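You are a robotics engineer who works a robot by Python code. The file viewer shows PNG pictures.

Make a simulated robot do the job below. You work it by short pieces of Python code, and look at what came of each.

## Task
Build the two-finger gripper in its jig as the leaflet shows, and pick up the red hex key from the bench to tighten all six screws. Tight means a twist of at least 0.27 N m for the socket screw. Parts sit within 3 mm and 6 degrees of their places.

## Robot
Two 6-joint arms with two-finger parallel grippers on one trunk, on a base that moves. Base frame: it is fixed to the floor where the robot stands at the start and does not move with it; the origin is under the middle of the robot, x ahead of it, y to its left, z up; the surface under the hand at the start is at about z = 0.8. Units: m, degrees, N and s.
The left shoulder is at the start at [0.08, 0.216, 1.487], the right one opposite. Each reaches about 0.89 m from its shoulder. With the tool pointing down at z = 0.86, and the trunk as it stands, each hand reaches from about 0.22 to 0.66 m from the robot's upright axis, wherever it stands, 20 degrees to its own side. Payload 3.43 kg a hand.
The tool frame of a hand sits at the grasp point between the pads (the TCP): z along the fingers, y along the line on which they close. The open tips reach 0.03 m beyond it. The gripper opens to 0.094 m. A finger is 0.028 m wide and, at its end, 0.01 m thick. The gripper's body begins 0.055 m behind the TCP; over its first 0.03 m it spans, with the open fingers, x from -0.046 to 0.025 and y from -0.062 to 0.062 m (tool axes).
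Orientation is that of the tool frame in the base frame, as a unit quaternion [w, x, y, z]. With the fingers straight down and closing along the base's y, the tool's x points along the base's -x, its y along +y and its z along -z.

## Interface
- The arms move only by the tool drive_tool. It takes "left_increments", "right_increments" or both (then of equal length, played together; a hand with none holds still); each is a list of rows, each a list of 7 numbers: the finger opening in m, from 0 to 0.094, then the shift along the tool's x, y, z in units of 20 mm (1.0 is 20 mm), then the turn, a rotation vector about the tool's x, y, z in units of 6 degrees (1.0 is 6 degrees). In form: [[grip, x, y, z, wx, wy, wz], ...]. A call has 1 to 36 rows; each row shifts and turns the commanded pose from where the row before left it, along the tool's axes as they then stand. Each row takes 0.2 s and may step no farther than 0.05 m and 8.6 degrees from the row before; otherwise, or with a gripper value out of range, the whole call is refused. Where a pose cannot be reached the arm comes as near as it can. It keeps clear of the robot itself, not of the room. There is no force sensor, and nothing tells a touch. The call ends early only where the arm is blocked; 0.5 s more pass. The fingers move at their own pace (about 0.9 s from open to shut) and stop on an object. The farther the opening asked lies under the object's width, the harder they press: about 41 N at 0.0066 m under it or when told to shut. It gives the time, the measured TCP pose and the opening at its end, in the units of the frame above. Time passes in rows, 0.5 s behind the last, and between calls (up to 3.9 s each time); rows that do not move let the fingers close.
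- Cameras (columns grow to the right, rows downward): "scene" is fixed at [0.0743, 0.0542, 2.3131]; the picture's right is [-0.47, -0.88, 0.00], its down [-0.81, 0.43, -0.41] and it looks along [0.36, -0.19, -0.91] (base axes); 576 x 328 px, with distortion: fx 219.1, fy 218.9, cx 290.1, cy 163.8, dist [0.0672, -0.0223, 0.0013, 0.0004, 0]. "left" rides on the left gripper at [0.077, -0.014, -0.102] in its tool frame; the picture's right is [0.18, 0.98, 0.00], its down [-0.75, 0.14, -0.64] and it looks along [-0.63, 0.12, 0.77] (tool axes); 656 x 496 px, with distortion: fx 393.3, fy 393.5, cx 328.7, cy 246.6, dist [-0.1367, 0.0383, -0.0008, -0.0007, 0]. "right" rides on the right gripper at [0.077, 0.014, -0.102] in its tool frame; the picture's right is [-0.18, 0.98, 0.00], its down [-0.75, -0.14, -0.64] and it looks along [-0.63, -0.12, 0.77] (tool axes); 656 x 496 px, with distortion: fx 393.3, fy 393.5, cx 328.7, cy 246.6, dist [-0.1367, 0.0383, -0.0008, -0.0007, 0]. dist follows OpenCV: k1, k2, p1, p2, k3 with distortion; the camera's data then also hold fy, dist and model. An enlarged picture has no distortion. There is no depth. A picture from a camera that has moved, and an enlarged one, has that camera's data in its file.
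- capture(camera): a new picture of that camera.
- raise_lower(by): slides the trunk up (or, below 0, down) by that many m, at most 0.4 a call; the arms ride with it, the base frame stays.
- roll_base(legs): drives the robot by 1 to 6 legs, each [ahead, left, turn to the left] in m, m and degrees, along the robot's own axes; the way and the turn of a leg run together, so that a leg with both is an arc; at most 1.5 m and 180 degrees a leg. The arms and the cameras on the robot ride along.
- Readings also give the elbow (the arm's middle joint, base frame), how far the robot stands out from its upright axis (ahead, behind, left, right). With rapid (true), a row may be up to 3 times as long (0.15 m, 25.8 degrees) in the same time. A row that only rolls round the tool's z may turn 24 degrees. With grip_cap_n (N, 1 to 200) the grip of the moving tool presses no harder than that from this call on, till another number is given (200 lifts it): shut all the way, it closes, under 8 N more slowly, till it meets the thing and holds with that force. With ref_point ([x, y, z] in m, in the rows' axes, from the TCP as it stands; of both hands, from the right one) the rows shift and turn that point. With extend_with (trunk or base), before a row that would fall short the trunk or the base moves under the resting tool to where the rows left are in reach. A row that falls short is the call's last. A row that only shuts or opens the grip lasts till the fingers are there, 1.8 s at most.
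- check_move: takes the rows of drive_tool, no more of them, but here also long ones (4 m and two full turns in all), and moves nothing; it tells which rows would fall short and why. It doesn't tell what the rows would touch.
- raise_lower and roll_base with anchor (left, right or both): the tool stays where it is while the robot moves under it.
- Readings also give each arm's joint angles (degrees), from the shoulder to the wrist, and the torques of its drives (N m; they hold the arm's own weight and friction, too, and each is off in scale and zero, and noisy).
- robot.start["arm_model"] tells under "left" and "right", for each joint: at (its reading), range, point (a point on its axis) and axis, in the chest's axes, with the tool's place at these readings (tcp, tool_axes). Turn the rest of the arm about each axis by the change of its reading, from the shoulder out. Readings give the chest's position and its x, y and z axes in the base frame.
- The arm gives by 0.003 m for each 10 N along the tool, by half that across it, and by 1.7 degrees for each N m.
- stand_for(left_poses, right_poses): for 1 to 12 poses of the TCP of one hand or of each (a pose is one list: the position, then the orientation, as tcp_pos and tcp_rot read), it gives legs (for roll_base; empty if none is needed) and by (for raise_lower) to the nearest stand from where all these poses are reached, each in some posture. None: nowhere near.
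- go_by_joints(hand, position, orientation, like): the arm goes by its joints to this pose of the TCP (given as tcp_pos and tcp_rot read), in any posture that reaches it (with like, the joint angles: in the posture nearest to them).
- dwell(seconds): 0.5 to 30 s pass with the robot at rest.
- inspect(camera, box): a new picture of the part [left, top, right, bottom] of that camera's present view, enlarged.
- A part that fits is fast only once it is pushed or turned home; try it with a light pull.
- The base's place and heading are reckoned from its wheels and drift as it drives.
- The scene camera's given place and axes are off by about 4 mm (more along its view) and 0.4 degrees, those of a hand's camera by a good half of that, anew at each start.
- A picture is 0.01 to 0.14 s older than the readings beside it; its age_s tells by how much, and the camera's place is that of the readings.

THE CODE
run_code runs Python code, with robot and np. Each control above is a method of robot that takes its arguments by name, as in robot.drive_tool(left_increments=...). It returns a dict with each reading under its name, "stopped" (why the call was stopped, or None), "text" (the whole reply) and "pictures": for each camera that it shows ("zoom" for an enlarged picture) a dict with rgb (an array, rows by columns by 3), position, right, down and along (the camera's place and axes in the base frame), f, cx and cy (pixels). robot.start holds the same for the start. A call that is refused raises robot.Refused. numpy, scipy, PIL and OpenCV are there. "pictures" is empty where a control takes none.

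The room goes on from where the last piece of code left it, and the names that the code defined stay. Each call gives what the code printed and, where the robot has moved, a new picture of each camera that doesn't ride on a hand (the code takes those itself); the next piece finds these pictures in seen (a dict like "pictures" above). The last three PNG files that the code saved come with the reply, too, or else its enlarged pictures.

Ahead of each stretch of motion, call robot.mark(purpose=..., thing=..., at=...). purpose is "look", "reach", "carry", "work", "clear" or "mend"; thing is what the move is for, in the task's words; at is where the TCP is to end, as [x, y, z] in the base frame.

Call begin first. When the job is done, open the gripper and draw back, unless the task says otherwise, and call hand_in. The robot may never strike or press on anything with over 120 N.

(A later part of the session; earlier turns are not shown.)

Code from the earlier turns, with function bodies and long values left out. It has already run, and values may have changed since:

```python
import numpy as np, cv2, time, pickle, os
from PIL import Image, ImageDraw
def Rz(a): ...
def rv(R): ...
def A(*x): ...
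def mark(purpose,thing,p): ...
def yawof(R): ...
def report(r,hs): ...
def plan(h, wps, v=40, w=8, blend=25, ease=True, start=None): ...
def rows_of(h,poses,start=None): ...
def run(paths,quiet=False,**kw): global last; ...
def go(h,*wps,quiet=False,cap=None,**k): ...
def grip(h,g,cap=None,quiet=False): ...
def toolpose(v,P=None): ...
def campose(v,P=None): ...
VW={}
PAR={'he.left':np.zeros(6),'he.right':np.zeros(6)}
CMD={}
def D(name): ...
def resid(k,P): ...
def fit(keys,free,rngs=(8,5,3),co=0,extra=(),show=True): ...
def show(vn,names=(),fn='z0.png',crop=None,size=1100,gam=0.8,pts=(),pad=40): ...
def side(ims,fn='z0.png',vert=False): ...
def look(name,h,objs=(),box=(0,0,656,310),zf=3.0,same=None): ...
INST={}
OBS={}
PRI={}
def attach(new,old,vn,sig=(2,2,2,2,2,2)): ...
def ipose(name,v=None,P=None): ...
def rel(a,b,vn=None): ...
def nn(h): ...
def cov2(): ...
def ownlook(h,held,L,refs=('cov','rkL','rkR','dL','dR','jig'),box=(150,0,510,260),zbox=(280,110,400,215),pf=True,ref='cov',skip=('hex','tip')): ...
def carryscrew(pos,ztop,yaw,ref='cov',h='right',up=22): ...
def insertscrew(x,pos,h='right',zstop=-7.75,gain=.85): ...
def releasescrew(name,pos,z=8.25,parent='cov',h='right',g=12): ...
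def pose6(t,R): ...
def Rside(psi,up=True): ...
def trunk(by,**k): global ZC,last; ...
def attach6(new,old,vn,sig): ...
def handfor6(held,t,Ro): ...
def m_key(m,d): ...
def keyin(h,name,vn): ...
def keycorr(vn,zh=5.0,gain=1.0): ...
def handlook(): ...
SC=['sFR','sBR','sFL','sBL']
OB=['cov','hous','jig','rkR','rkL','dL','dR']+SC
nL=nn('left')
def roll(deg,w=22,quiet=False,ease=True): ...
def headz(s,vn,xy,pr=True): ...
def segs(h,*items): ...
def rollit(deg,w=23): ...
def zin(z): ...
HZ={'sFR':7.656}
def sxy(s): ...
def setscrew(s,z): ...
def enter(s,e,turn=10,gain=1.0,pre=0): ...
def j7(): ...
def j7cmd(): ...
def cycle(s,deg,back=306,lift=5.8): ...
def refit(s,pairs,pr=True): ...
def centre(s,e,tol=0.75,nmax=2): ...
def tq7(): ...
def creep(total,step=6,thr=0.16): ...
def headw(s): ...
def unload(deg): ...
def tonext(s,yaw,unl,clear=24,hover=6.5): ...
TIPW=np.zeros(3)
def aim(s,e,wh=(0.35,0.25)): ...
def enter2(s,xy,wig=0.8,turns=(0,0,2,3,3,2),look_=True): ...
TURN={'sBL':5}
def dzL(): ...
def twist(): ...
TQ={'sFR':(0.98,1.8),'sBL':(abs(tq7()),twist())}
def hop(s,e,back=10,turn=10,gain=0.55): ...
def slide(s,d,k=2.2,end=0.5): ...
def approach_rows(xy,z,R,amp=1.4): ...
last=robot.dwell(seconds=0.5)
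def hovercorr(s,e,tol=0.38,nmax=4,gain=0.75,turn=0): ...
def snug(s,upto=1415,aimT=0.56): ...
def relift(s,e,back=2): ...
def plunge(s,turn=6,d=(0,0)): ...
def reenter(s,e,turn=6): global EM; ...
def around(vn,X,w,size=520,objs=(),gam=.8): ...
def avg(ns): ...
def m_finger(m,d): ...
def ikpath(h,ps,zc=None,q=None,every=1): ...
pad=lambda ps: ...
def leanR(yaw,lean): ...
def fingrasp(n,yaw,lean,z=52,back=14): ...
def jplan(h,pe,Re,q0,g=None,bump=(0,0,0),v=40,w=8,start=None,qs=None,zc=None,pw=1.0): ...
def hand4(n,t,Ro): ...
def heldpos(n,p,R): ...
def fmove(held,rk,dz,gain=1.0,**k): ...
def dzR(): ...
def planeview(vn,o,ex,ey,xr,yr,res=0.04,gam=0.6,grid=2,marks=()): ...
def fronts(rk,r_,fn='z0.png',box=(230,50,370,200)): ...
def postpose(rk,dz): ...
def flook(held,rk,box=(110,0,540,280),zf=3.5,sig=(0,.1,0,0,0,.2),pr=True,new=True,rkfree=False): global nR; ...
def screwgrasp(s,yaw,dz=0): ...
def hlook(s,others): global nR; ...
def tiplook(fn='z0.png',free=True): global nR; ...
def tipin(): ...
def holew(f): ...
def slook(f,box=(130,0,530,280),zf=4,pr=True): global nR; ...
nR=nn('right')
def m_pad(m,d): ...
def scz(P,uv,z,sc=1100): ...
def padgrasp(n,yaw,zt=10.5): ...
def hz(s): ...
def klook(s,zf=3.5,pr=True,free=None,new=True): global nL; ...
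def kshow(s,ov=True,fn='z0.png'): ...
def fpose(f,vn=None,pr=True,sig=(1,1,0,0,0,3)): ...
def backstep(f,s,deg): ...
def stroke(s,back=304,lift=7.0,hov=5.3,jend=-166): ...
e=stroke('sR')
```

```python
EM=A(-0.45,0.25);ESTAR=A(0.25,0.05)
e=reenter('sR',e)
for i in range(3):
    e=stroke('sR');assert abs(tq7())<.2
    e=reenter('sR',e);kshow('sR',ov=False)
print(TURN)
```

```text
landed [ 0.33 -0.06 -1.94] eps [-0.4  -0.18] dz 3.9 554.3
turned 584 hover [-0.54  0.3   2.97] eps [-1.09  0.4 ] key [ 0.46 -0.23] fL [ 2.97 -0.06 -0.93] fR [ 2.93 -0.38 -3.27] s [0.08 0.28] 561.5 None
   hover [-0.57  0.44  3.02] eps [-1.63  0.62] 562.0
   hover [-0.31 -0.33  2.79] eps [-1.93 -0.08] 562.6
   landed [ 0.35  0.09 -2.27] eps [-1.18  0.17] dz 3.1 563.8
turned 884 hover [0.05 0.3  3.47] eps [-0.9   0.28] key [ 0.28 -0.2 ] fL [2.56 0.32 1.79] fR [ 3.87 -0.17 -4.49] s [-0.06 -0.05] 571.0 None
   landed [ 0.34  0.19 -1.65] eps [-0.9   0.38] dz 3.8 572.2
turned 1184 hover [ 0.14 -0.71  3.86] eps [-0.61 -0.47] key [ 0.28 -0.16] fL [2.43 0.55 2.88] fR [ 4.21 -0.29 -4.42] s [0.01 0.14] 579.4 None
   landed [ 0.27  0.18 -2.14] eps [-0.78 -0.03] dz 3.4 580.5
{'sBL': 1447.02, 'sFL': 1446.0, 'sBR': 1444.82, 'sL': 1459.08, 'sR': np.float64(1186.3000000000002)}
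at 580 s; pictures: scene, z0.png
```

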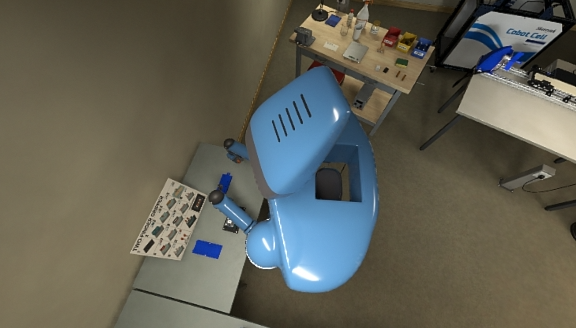

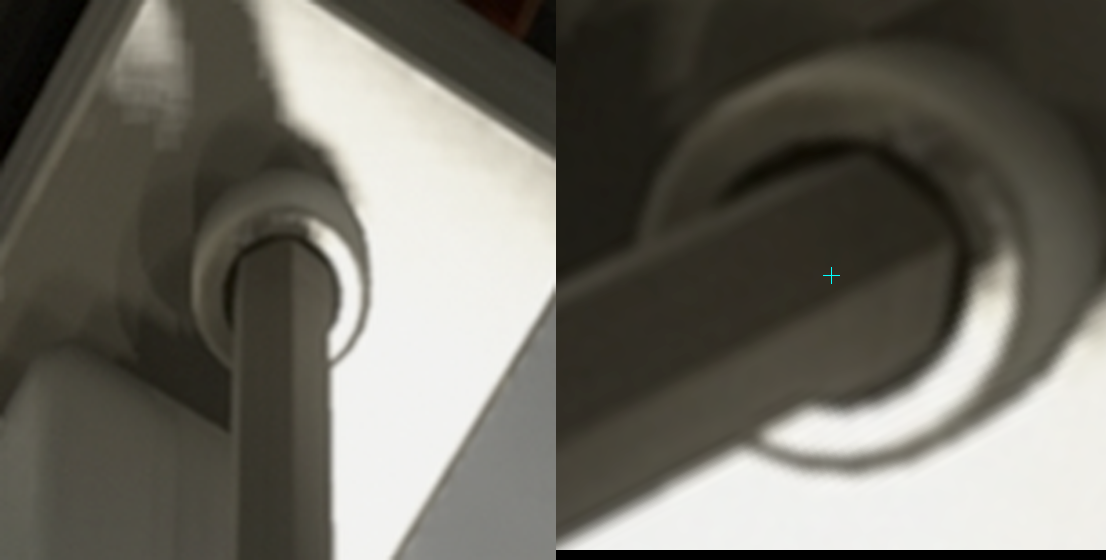

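```python
mark('work','tighten the right finger screw with the red hex key',CMD['left'][0]+A(-.8,0,0))
go('left',dict(p=CMD['left'][0]+A(-.8,0,0),turn=[0,0,-12],n=2),ease=False,quiet=True);TURN['sR']+=12
snug('sR',1424);report(last,['left'])
HZ['sR']=hz('sR');e=klook('sR');fpose('fR');kshow('sR',ov=False);show(nL,['cov','fL','fR','sL'],fn='z1.png',size=1000)
```

```text
[(1424, -0.07, np.float64(-0.7)), (1444.0, -0.35, 0.0, 15.5, 584.8), (1450.4, -0.49, -0.1, 15.5, 585.4), (1454.4, -0.49, 0.4, 15.5, 585.9), (1458.4, -0.98, 1.0, 16.2, 586.4)]
l t=586.4 cmd [ 228.6  516.2 1023.5] yaw 104.6 d [-1.1  2.1  4.1] dr [ 0.23 -0.43  1.15] g 16.2 q [-35.6, 6.6, 0.0, 104.9, 0.2, -111.3, -139.2] tq [-0.64, 10.65, 0.35, 6.26, 0.27, -0.24, -0.98] chest 1506
  cov 92 1.07; jig 79 0.17; sFR 34 0.91; sBR 45 1.14; sFL 38 1.18; fR 54 0.54; fL 31 1.31; sL 21 1.94; sR 27 0.51; keyL 71 0.94
  tip-head [-0.12  1.02 -1.26] tip-cmd [  -0.66    0.29 -136.71] screw [ 0.24 -0.3  15.91] hous [-0.08 -0.07 -0.2 ] key [   0.26   -0.07 -140.55   -0.01   -0.4     0.45] fL [2.42 2.1  2.57] fR [ 3.6  -0.25 -7.22]
fR in housing [32.68 -0.71 59.69  0.   -0.   -7.97] 53 0.52
at 586 s; pictures: scene, z0.png, z1.png
```

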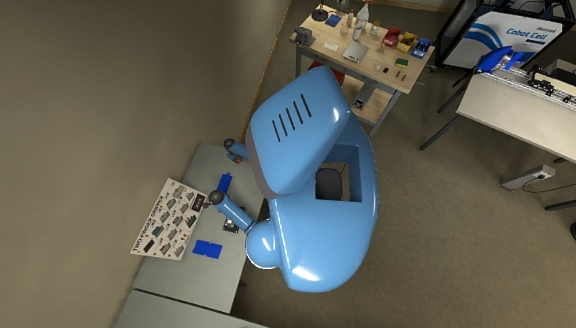

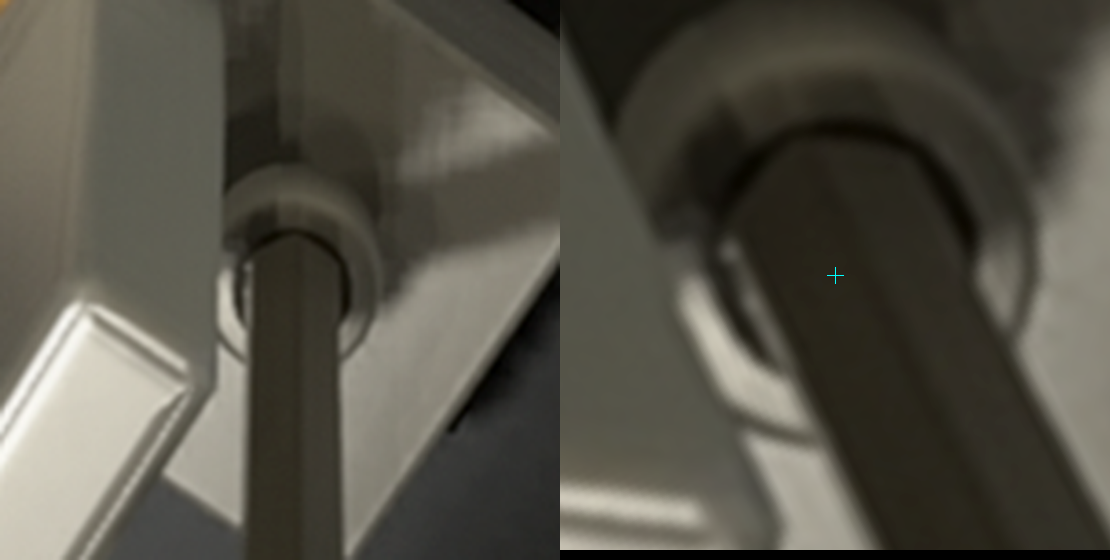

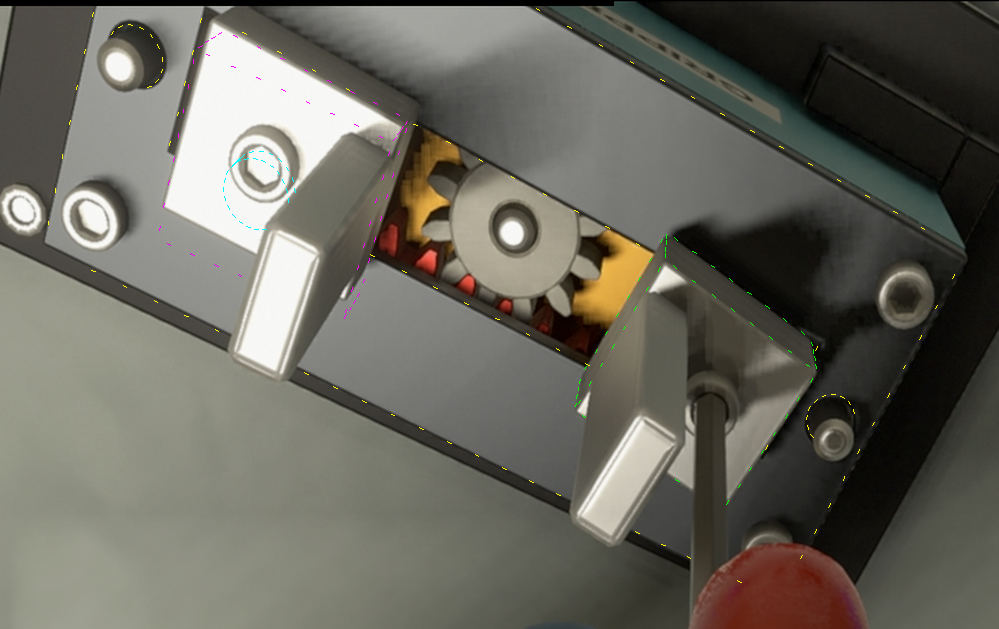

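```python
TQ['sR']=(0.98,1.2)
mark('work','square the right finger again with the red hex key',CMD['left'][0])
PAR['p.fL']=A(2.9,0.2,19.75,0,0,-1.5)
r,T=backstep('fR','sR',13)
if r[5]<-1.5 and T<.1: r,T=backstep('fR','sR',5)
fpose('fL');show(nL,['cov','fL','fR','sL'],fn='z1.png',size=1000)
```

```text
back 13 tq -0.06 twist -0.9 finger [32.18 -0.67 -4.55] hous [-0.18  0.07 -0.37] key yaw in hand 0.33 586.9
back 5 tq 0.03 twist -0.8 finger [32.48 -0.85 -2.29] hous [-0.35  0.24 -0.58] key yaw in hand 0.33 587.5
fL in housing [-31.67   0.5   59.67  -0.    -0.   178.64] 16 0.55
at 588 s; pictures: scene, z1.png
```

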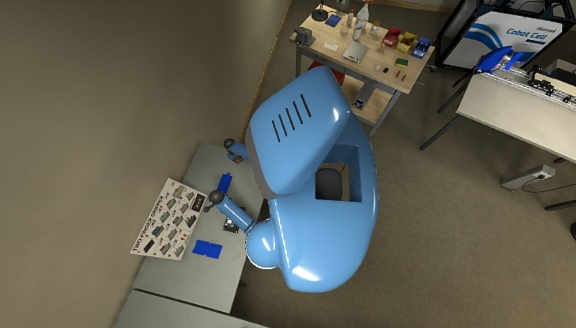

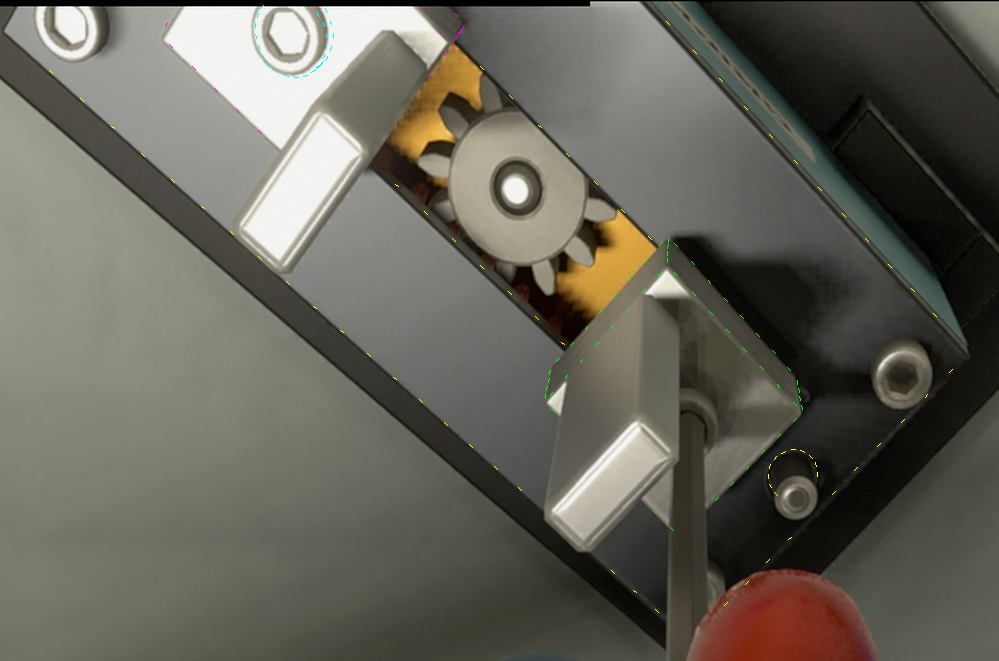

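```python
nP=nn('right');look(nP,'right',['pd1','pd2'],box=(0,0,500,310),zf=3.5)
PRI['p.pd1']=(PAR['p.pd1'].copy(),A(4,4,0,0,0,5));PRI['p.pd2']=(PAR['p.pd2'].copy(),A(2,2,0,0,0,2))
fit([(nP,'pd1'),(nP,'pd2')],['p.pd1','p.pd2'],rngs=(14,9,5),co=40)
PRI['m.pad']=(PAR['m.pad'].copy(),A(.5,.5,2))
fit([(nP,'pd1'),(nP,'pd2'),('R21','pd2')],['p.pd1','p.pd2','m.pad','d.'+nP],rngs=(5,4,3))
show(nP,['pd1','pd2'],fn='z0.png',size=1300,pad=60)
```

```text
R341/pd1 60/60 0.48; R341/pd2 18/19 0.86
p.pd1 [596.8  626.97   0.     0.     0.   -24.32] +- [0.03 0.04 0.   0.   0.   0.16]
p.pd2 [655.47 671.07   0.     0.     0.   -74.99] +- [0.07 0.14 0.   0.   0.   1.08]
R341/pd1 59/60 0.23; R341/pd2 17/19 0.74; R21/pd2 60/60 0.44
p.pd1 [597.27 626.6    0.     0.     0.   -24.43] +- [0.12 0.13 0.   0.   0.   0.18]
p.pd2 [656.   670.81   0.     0.     0.   -73.86] +- [0.06 0.05 0.   0.   0.   0.17]
m.pad {'a': 6.66, 'b': 10.76, 'H': 23.72} +- [0.02 0.04 0.14]
d.R341 [ 0.86 -1.71  0.95  0.12  0.03 -0.  ] +- [0.18 0.2  0.25 0.06 0.05 0.06]
at 588 s; pictures: z0.png
```

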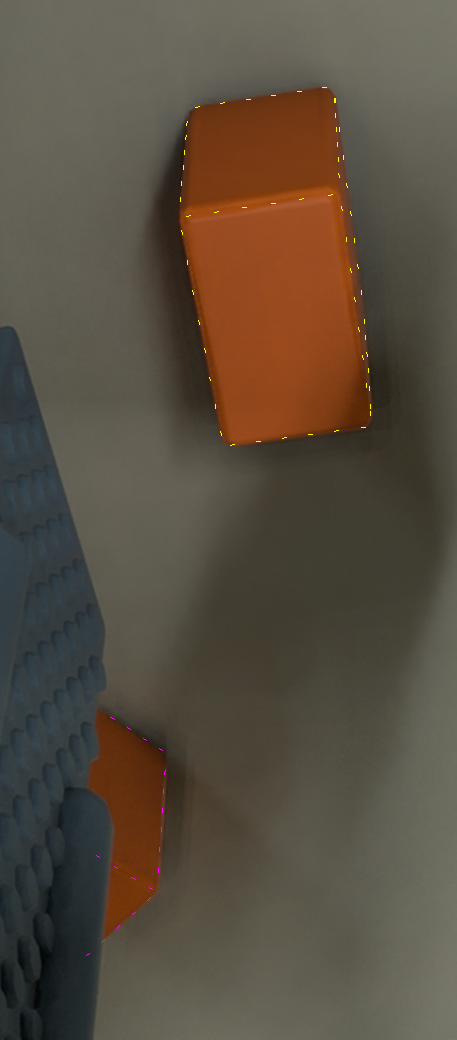

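```python
p0=CMD['left'][0].copy();WAITL=A(-20,525,1028)
psL=segs('left',dict(p=p0+A(0,0,7.5),n=2,ease=False),dict(wps=[dict(p=A(233,534,1036),turn=[0,0,8],v=12),dict(p=A(208,556,1036),turn=[0,0,12],v=22),dict(p=A(110,556,1036),turn=[0,0,26]),dict(p=WAITL,turn=[0,0,30])],blend=15))
pg,Rg=padgrasp('pd1',PAR['p.pd1'][5]-90,9.0);pgc=pg-A(.9,-1.5,.7)
psR=plan('right',[dict(p=pgc,R=Rg,g=24,v=9)])
ikpath('left',psL);print([np.round(p[0]).astype(int).tolist() for p in psL])
mark('reach','the first orange pad',pgc)
run({'left':psL,'right':psR})
nP=nn('right');look(nP,'right',['pd1'],box=(250,100,410,280),zf=4.2)
fit([(nP,'pd1')],['d.'+nP],rngs=(8,5,3))
t,R=toolpose(VW[nP]);print('pad in hand',np.round(R.T@(ipose('pd1')[0]-t),2),yawof(R)+90-PAR['p.pd1'][5])
show(nP,['pd1'],fn='z0.png',size=800,pad=100)
```

```text
left 15 worst 0 min [ -35.9    3.9    0.   100.8   -0.  -112.8 -122.2] max [   2.3   11.     0.   108.3   -0.  -111.4  -84.4] maxstep [5. 1. 0. 2. 0. 1. 5.]
[[229, 516, 1027], [229, 516, 1031], [229, 520, 1032], [231, 527, 1034], [227, 538, 1036], [213, 551, 1036], [190, 556, 1036], [163, 556, 1036], [135, 556, 1036], [107, 554, 1036], [76, 548, 1034], [45, 540, 1032], [13, 533, 1030], [-10, 527, 1029], [-20, 525, 1028]]
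l t=591.0 cmd [ -20.  525. 1028.] yaw -161.4 d [-1.9  3.1  1.4] dr [ 0.07 -0.36 -0.44] g 15.6 q [2.7, 4.3, 0.0, 108.3, 0.3, -112.5, -85.1] tq [-0.37, 10.81, 0.07, 6.56, -0.17, -0.08, 0.05] chest 1506
r t=591.0 cmd [596.4 628.1 838.3] yaw -114.4 d [ 1.1 -0.2  1.8] dr [-0.21  0.3  -0.17] g 24.0 q [26.8, 9.8, 0.0, 66.6, 0.1, -76.6, 8.4] tq [-0.65, 13.86, -0.54, 4.42, 0.1, -0.14, 0.04] chest 1506
R342/pd1 46/60 0.54
d.R342 [ 0.49 -1.36  1.29 -0.13  0.13 -0.07] +- [0.07 0.09 0.18 0.06 0.06 0.06]
pad in hand [-0.16 -0.48 39.59] -0.06977307422397416
at 591 s; pictures: scene, z0.png
```

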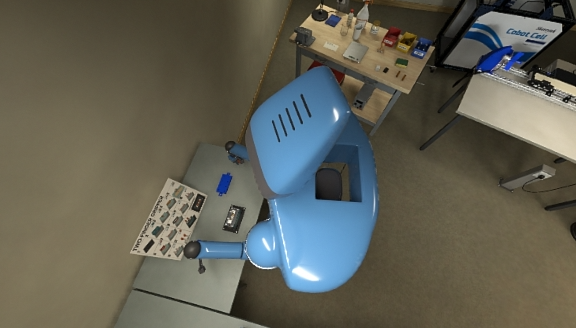

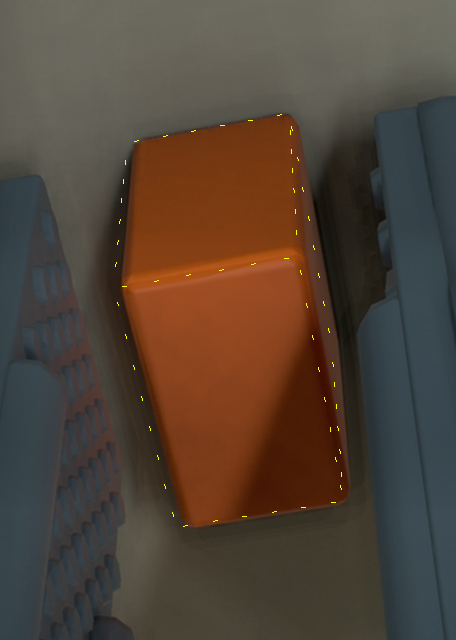

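```python
grip('right',0)
nH=nn('right');look(nH,'right',['pd1'],box=(270,120,390,270),zf=5.5)
PRI['d.'+nH]=(PRI['d.'+nH][0]+A(0,0,0,0,0,0),A(.4,.4,.35,.06,.06,.06));PRI['p.pd1']=(PAR['p.pd1'].copy(),A(1.5,1.5,0,.3,.3,1.5))
fit([(nH,'pd1')],['p.pd1'],rngs=(10,6,4),co=25)
attach('pH','pd1',nH,sig=(.2,.2,.2,.3,.3,.5));print(np.round(PAR['p.pH'],2))
t,Ro=ipose('pd1')
sg=np.sign((Ro[:,1]@(campose(VW[nH])[0]-t)))
side([show(nH,['pd1'],fn=None,size=800,pad=80),planeview(nH,t+Ro@A(0,sg*10.9,0),Ro[:,0],Ro[:,2],(-10,10),(-3,28),res=.05,gam=.8),planeview(nH,t+Ro@A(0,0,24),Ro[:,0],Ro[:,1],(-10,10),(-15,15),res=.05,gam=.8)])
```

```text
r t=591.5 cmd [596.4 628.1 838.3] yaw -114.4 d [ 1.1 -0.1  1.5] dr [-0.21  0.3  -0.17] g 12.9 q [26.8, 9.9, 0.0, 66.4, 0.1, -76.6, 8.4] tq [-1.2, 14.03, -0.91, 3.29, 0.09, -0.04, -0.01] chest 1506
R343/pd1 14/15 0.67
p.pd1 [597.36 626.81   0.    -0.28   0.1  -23.79] +- [1.37 0.61 0.   0.17 0.28 0.43]
[ -0.16   0.64 -39.25   0.03  -0.02  90.7 ]
at 592 s; pictures: scene, z0.png
```

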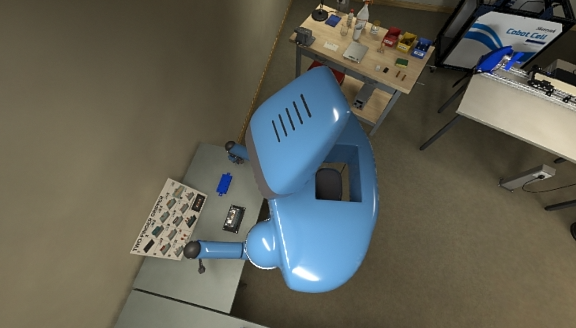

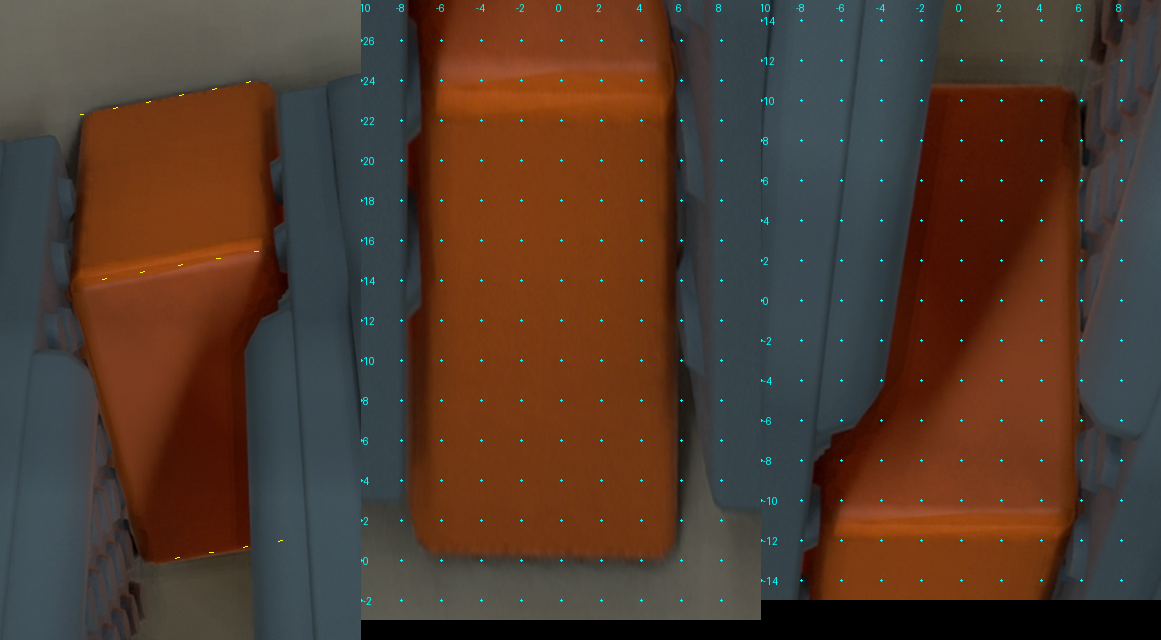

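```python
PAR['p.pH']=A(-.1,-.05,-39.25,0,0,90.2)
def uptop(f):
    t,R=ipose(f);d=D('finger');return t+R@A(-d.xi+d.t/2,0,65.3),R
PAR['p.hous'][[0,1,5]]=(-0.2,0.2,-0.5);PAR['p.fL']=A(2.3,-.2,19.75,0,0,-1.5)
def padpose(f,dz):
    t,R=uptop(f);y=(yawof(R)+90)%180-90;return hand4('pH',t+A(0,0,dz),Rz(y))
pe,Re=padpose('fL',10);pe=pe-A(.7,-1.4,.6);print(pe,yawof(Re))
p0=CMD['right'][0]
ps=plan('right',[dict(p=p0+A(-3,0,22),v=12),dict(p=A(500,600,935),turn=[0,0,7]),dict(p=A(340,555,988),turn=[0,0,10]),dict(p=pe+A(18,4,8),R=Re),dict(p=pe,v=10)])
print([np.round(p[0]).astype(int).tolist() for p in ps]);ikpath('right',ps)
t=robot.check_move(right_increments=rows_of('right',ps))['text'];assert t.startswith('every'),t
mark('carry','the first orange pad onto the left finger',pe)
run({'right':ps})
def plook(f,box=(150,0,540,270),zf=3.6,pr=True,new=True,fsig=(.8,.8,.1,1,1,1.5)):
    global nR
    objs=list(OB)
    if new: nR=nn('right');look(nR,'right',objs+(['pH'] if HOLD else []),box=box,zf=zf)
    v=VW[nR];v['skip']=dict(VW['L109']['skip'])
    for n in objs:
        if INST[n][0]=='screw': v['skip'][n]=('hex','tip')
    ks=[(nR,o) for o in objs if o not in('dL','dR','hous','rkL','rkR')]
    PRI['p.hous']=(PAR['p.hous'].copy(),A(.4,.4,0,0,0,.3))
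    fit([k for k in ks if k[1] in('cov','jig')+tuple(SC)],['d.'+nR,'p.hous'],rngs=(10,6),show=False)
    for g_ in('fL','fR'): PRI['p.'+g_]=(PAR['p.'+g_].copy(),A(*fsig))
    fit(ks,['d.'+nR,'p.hous','p.fL','p.fR'],rngs=(10,6,4,3),show=False)
    t,R=uptop(f);tp,Rp=ipose('pH',v);Rr=R.T@Rp;y=yawof(Rr);e=np.r_[tp-t,rv(Rp@Rz(-y)@R.T)[:2],(y+90)%180-90]
    if pr:
        print('; '.join(f"{k[1]} {len(OBS[k]['idx'])} {np.median(abs(resid(k,PAR))):.2f}" for k in ks if k in OBS and len(OBS[k]['idx'])))
        print('pad-upright',np.round(e,2),'d',np.round(PAR['d.'+nR],2),'hous',np.round(PAR['p.hous'][[0,1,5]],2));print(' fL',np.round(rel('fL','hous'),2),'fR',np.round(rel('fR','hous'),2))
    v.pop('gi',None);return e
HOLD=True
for s in('sL','sR'): PAR['p.'+s]=A(0,0,15.95,0,0,0)
e=plook('fL');show(nR,['fL','fR','cov','pH'],fn='z0.png',size=1300)
```

```text
[173.7694 517.3647 981.0271] -91.64677391261506
[[596, 628, 842], [595, 628, 850], [585, 625, 865], [563, 619, 885], [534, 610, 908], [505, 602, 928], [472, 592, 944], [438, 583, 956], [404, 573, 967], [369, 563, 978], [334, 554, 986], [298, 545, 988], [261, 537, 989], [225, 529, 989], [198, 523, 988], [183, 519, 985], [177, 518, 982], [174, 517, 981]]
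right 18 worst 0 min [ -38.3   -2.7    0.    67.2    0.  -105.5    8.6] max [ 26.6   9.7   0.  106.5   0.  -76.9  50.6] maxstep [6. 3. 0. 7. 0. 5. 4.]
r t=595.5 cmd [173.8 517.4 981. ] yaw -91.6 d [-0.6 -1.4  1.6] dr [ 0.1  -0.05 -0.19] g 12.9 q [-38.6, 9.5, 0.0, 93.1, -0.2, -102.5, 51.1] tq [-0.03, 14.84, -0.77, 4.37, 0.05, -0.08, 0.07] chest 1506
cov 89 1.00; jig 81 0.23; sFR 42 0.77; sBR 40 0.83; sFL 31 2.20; sBL 41 1.16; fR 88 0.49; fL 58 0.47; sL 45 0.57; sR 26 0.81
pad-upright [-2.   -2.85 11.3   2.44 -0.55 -1.05] d [-0.53 -1.64  1.77  0.21 -0.06 -0.09] hous [-0.05  0.32 -0.48]
 fL [-31.88  -0.13  59.68  -2.23   0.46 179.32] fR [31.47 -0.99 59.69 -0.4   0.61 -2.09]
at 596 s; pictures: scene, z0.png
```

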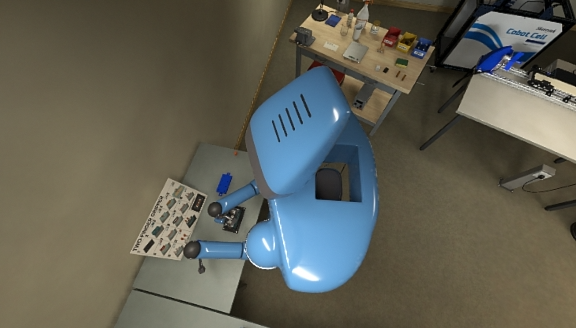

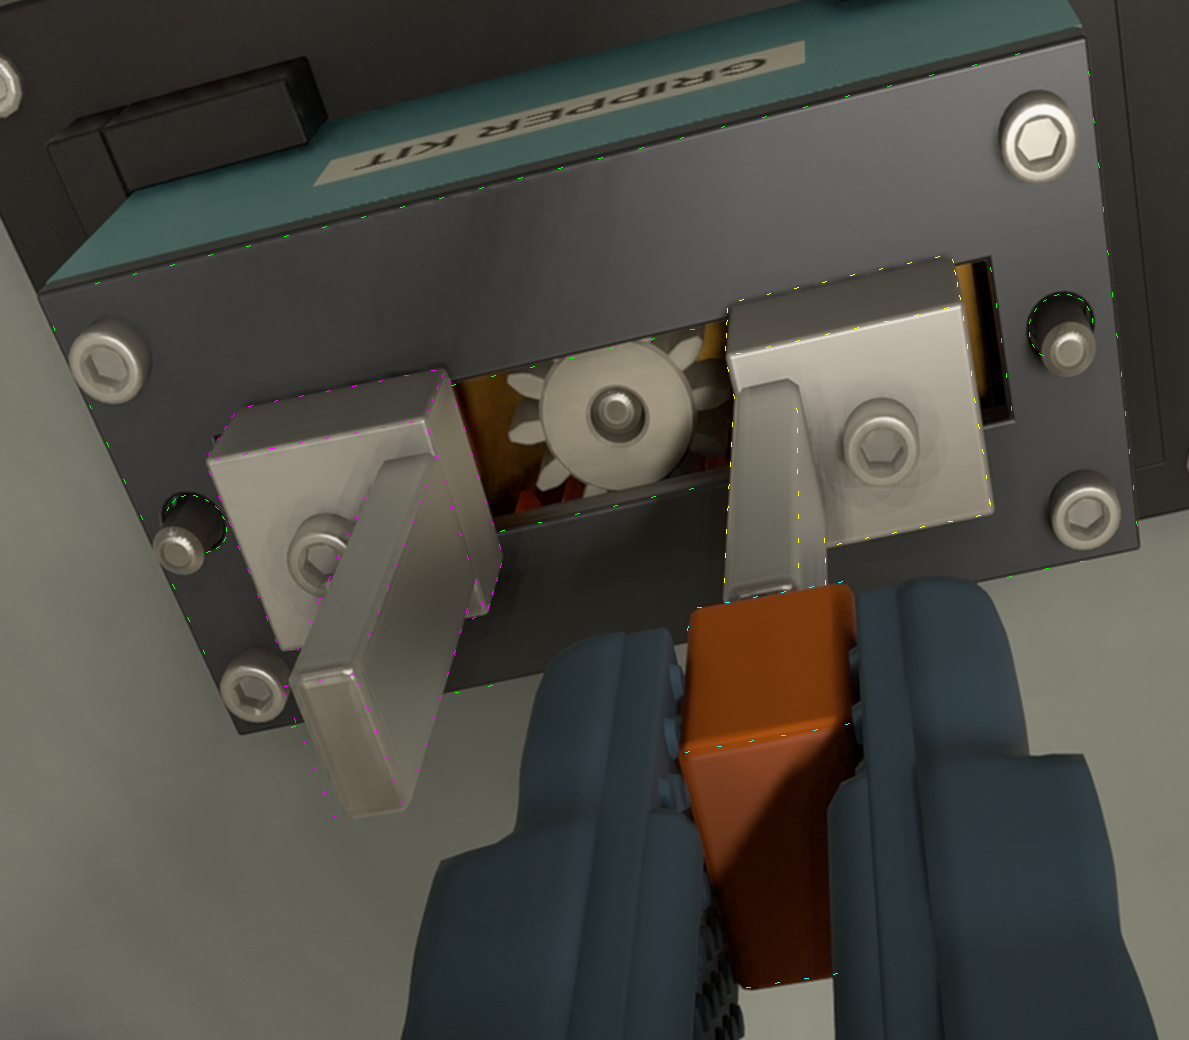

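```python
nZ=nR+'z';look(nZ,'right',list(OB),box=(150,100,380,270),zf=6,same=nR)
th,Rh=ipose('hous')
side([planeview(nZ,th+Rh@A(0,0,125.4),Rh[:,0],Rh[:,1],(-30,-12),(-14,12),res=.03,gam=.8,grid=1),planeview(nZ,th+Rh@A(0,0,125.4),Rh[:,0],Rh[:,1],(11,29),(-14,12),res=.03,gam=.8,grid=1)])
side([planeview(nZ,th+Rh@A(0,0,75.6),Rh[:,0],Rh[:,1],(-46,-14),(-15,15),res=.045,gam=.8),planeview(nR,th+Rh@A(0,0,75.6),Rh[:,0],Rh[:,1],(-46,-14),(-15,15),res=.045,gam=.8),planeview(nR,th+Rh@A(0,0,75.6),Rh[:,0],Rh[:,1],(14,46),(-15,15),res=.045,gam=.8)][1:],'z1.png')
```

```text
at 596 s; pictures: z0.png, z1.png
```

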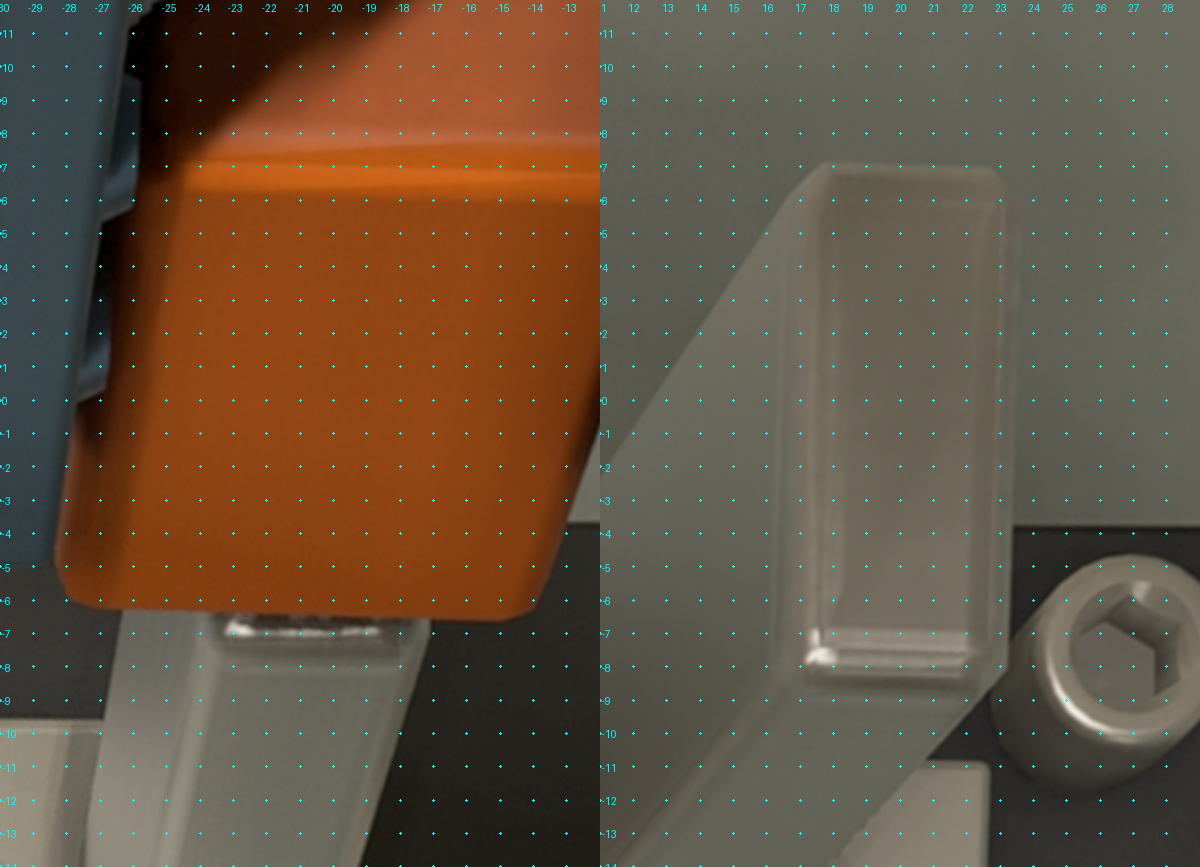

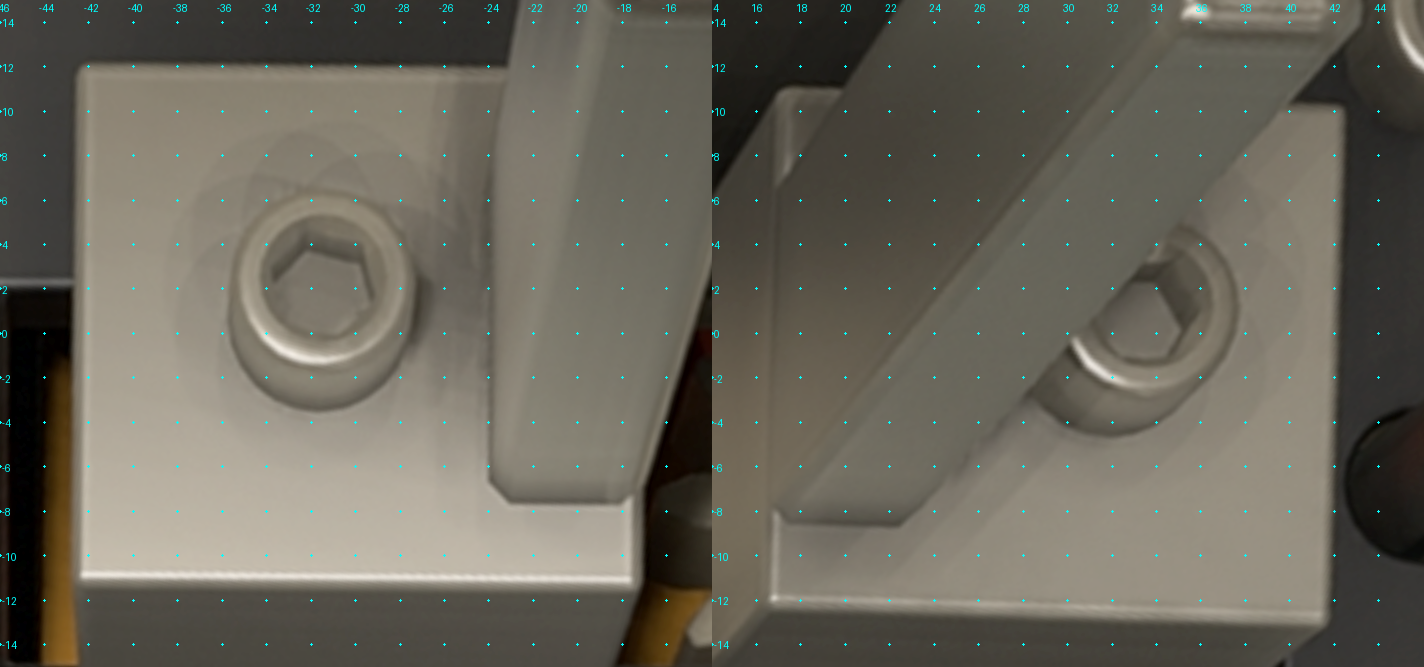

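```python
import inspect as _i
import re
src=open('/workdir/lib1.py').read()+open('/workdir/lib2.py').read()
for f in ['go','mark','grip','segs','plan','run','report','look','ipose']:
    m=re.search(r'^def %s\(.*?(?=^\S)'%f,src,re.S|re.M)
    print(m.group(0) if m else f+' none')
th,Rh=ipose('hous');print(th,yawof(Rh))
tp,Rp=ipose('pH',VW[nR]);print(tp,yawof(Rp), Rh.T@(tp-th))
print(rel('fL','hous'),rel('fR','hous'),HOLD)
Image.fromarray(VW[nR]['rgb']).resize((1000,int(1000*VW[nR]['rgb'].shape[0]/VW[nR]['rgb'].shape[1]))).save('a.png')
```

```text
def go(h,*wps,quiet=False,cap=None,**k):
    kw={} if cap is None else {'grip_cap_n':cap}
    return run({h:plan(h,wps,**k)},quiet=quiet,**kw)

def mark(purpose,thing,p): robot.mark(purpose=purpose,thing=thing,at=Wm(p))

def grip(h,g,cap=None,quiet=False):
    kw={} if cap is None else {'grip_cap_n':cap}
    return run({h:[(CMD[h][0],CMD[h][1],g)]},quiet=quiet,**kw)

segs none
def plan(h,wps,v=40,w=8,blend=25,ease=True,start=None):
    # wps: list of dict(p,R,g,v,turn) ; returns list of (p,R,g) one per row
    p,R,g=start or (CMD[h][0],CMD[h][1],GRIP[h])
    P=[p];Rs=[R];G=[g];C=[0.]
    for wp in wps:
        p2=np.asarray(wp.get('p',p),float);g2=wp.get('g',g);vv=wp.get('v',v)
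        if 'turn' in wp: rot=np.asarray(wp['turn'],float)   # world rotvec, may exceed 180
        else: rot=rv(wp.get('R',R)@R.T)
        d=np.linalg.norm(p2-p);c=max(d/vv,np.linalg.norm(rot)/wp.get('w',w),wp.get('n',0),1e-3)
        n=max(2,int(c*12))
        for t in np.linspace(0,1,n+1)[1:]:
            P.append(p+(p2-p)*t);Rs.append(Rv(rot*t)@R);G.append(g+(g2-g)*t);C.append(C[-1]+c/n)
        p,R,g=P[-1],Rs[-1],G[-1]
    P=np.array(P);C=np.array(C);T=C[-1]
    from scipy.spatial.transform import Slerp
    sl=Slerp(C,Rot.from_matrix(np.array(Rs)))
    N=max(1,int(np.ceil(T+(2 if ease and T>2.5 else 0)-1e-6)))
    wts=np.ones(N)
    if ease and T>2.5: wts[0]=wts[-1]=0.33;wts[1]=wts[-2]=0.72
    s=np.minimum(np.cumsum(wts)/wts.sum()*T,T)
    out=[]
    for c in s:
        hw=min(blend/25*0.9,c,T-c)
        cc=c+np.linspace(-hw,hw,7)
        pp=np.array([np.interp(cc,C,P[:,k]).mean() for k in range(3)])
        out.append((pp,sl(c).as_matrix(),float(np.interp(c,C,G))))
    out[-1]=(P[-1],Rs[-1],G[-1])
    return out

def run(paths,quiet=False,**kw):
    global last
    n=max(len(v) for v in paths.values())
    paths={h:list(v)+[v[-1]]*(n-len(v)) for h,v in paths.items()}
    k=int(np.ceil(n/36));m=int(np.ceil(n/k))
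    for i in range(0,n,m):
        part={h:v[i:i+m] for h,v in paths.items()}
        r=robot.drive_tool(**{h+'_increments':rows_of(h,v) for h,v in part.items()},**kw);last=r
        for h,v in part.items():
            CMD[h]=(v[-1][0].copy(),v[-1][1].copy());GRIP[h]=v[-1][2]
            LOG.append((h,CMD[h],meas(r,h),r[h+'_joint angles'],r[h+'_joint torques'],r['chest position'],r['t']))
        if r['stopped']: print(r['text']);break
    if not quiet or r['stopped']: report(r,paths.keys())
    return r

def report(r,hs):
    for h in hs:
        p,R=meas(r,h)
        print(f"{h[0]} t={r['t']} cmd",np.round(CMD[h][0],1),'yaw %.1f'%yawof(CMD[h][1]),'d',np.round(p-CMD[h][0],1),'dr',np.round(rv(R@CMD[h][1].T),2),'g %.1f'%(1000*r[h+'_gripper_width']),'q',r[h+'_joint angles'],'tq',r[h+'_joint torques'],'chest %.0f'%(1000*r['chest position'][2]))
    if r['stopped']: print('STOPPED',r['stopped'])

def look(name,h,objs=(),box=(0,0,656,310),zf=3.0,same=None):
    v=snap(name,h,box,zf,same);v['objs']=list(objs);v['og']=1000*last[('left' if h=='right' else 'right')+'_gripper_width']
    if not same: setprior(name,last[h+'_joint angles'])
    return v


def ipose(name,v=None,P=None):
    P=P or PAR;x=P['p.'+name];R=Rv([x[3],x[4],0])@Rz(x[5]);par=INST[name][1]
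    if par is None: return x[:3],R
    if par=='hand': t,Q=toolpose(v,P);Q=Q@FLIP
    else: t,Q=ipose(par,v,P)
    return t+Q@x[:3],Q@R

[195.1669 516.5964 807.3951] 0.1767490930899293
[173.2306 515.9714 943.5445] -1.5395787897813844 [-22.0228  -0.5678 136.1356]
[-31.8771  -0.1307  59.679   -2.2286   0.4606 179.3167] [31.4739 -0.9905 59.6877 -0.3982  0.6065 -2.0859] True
at 596 s; pictures: a.png
```

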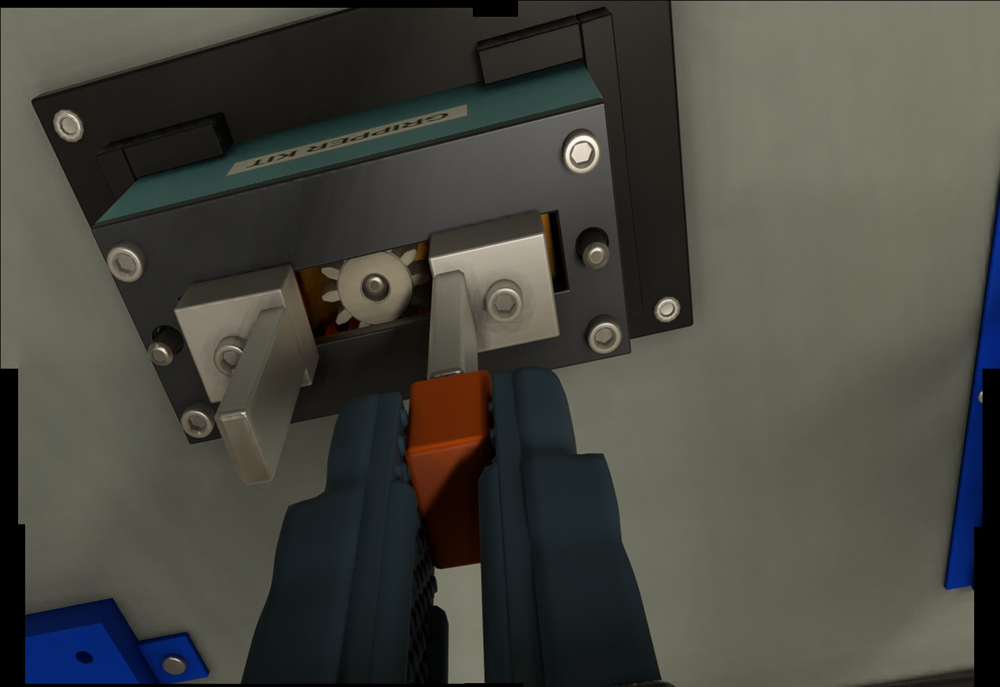

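```python
import os
r=robot.capture(camera='left');Image.fromarray(r['pictures']['left']['rgb']).save('l.png')
r=robot.capture(camera='scene');Image.fromarray(r['pictures']['scene']['rgb']).resize((1152,656)).save('a.png')
print(sorted(os.listdir('pics'))[:20],len(os.listdir('pics')))
print(os.listdir('/workdir'))
```

```text
['000_left.json', '000_left.png', '000_right.json', '000_right.png', '000_scene.json', '000_scene.png', '001_scene.json', '001_scene.png', '002_zoom.json', '002_zoom.png', '003_left.json', '003_left.png', '004_right.json', '004_right.png', '005_zoom.json', '005_zoom.png', '006_zoom.json', '006_zoom.png', '007_zoom.json', '007_zoom.png'] 4704
['lib2.py', 'pics', 'runs', 'lib1.py']
at 596 s; pictures: l.png, a.png
```

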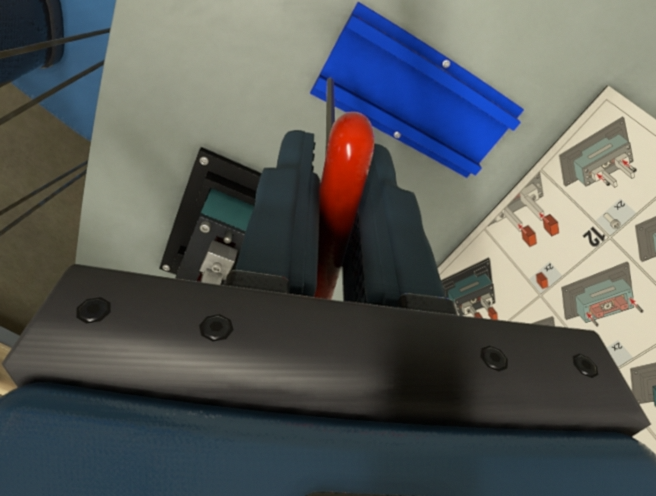

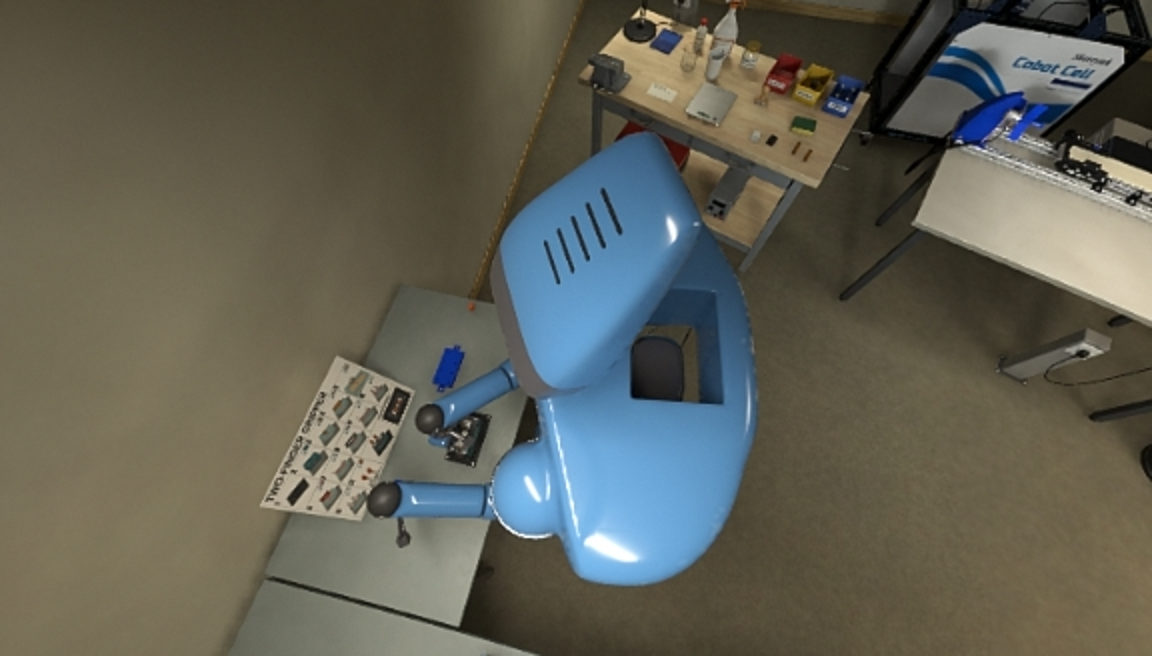

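```python
r=robot.inspect(camera='left',box=[430,160,620,330]);im=Image.fromarray(r['pictures']['zoom']['rgb']).rotate(-135,expand=True,resample=Image.BICUBIC);im.save('a.png');print(im.size)
```

```text
(820, 820)
at 596 s; pictures: a.png
```

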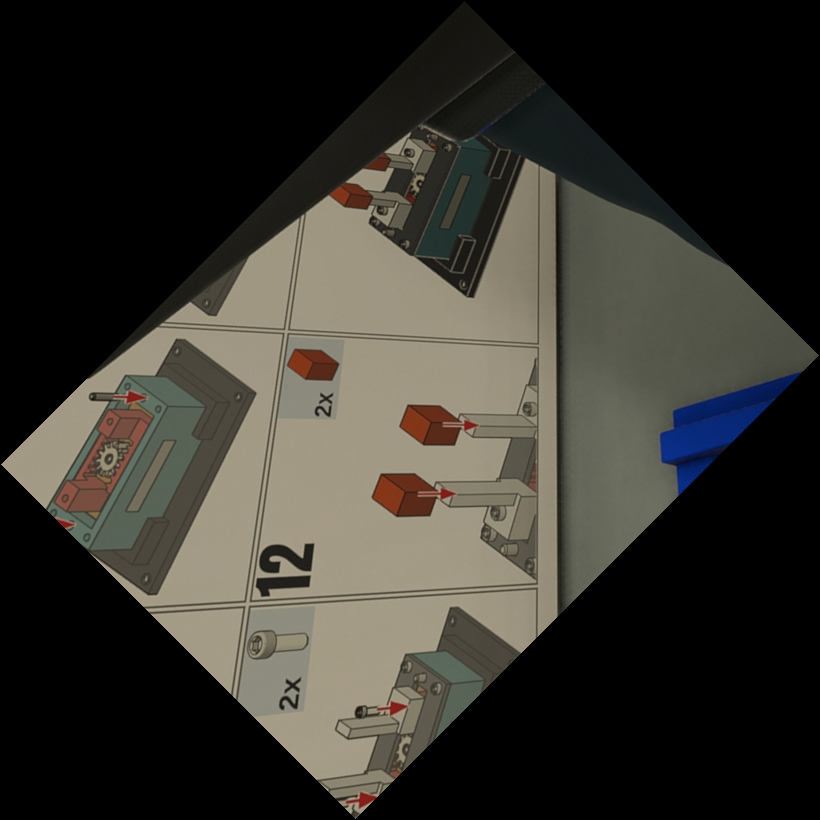

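```python
UP={'fL':A(-20.7,0.4,125.4),'fR':A(19.9,-0.45,125.4)};UY={'fL':-0.7,'fR':-2.0}
PAR['p.fL'][3:5]=0;PAR['p.fR'][3:5]=0
def plook2(f,box=(150,0,540,270),zf=3.6,new=True):
    global nR
    objs=[o for o in OB if o not in('fL','fR','sL','sR')]
    if new: nR=nn('right');look(nR,'right',list(OB)+(['pH'] if HOLD else []),box=box,zf=zf)
    v=VW[nR];v['skip']=dict(VW['L109']['skip'])
    for n in OB:
        if INST[n][0]=='screw': v['skip'][n]=('hex','tip')
    ks=[(nR,o) for o in objs if o not in('dL','dR','hous','rkL','rkR')]
    PRI['p.hous']=(PAR['p.hous'].copy(),A(.4,.4,0,0,0,.3))
    fit(ks,['d.'+nR,'p.hous'],rngs=(10,6,4,3),show=False)
    th,Rh=ipose('hous');tp,Rp=ipose('pH',v);e=Rh.T@(tp-th)-UP[f];y=(yawof(Rh.T@Rp)-UY[f]+90)%180-90
    print('; '.join(f"{k[1]} {len(OBS[k]['idx'])} {np.median(abs(resid(k,PAR))):.2f}" for k in ks if k in OBS and len(OBS[k]['idx'])))
    print('pad-upright',np.round(e,2),'yaw',round(y,2),'d',np.round(PAR['d.'+nR],2),'hous',np.round(PAR['p.hous'][[0,1,5]],2))
    v.pop('gi',None);return np.r_[e,y]
e=plook2('fL',new=False)
p,R=CMD['right'];p2=p+A(-e[0],-e[1],-(e[2]-2.8));R2=Rz(-e[3])@R
mark('carry','pad onto the left finger',p2+A(0,0,-20))
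go('right',dict(p=p2,R=R2,n=3))
e=plook2('fL')
th,Rh=ipose('hous')
around(nR,th+Rh@UP['fL'],22,size=700,objs=['pH']).save('a.png')
around(nR,th+Rh@UP['fL'],22,size=700).save('z0.png')
```

```text
cov 89 1.07; jig 81 0.30; sFR 43 0.71; sBR 44 0.86; sFL 31 2.01; sBL 40 1.07
pad-upright [-1.35 -0.97 10.78] yaw -1.03 d [-0.55 -1.61  1.81  0.2  -0.06 -0.1 ] hous [-0.04  0.34 -0.47]
r t=596.7 cmd [175.1 518.3 973. ] yaw -90.6 d [ 1.  -0.3  2.6] dr [ 0.1  -0.05 -0.24] g 12.9 q [-38.2, 9.3, 0.0, 92.1, -0.2, -101.3, 49.7] tq [-0.82, 13.58, -1.3, 4.58, 0.14, -0.02, 0.1] chest 1506
cov 90 1.31; jig 79 0.41; sFR 42 0.54; sBR 45 0.99; sFL 32 1.79; sBL 39 1.15
pad-upright [0.76 0.51 3.33] yaw -0.1 d [ 0.16 -1.14  2.34  0.17 -0.11 -0.1 ] hous [-0.05  0.32 -0.37]
at 597 s; pictures: scene, a.png, z0.png
```

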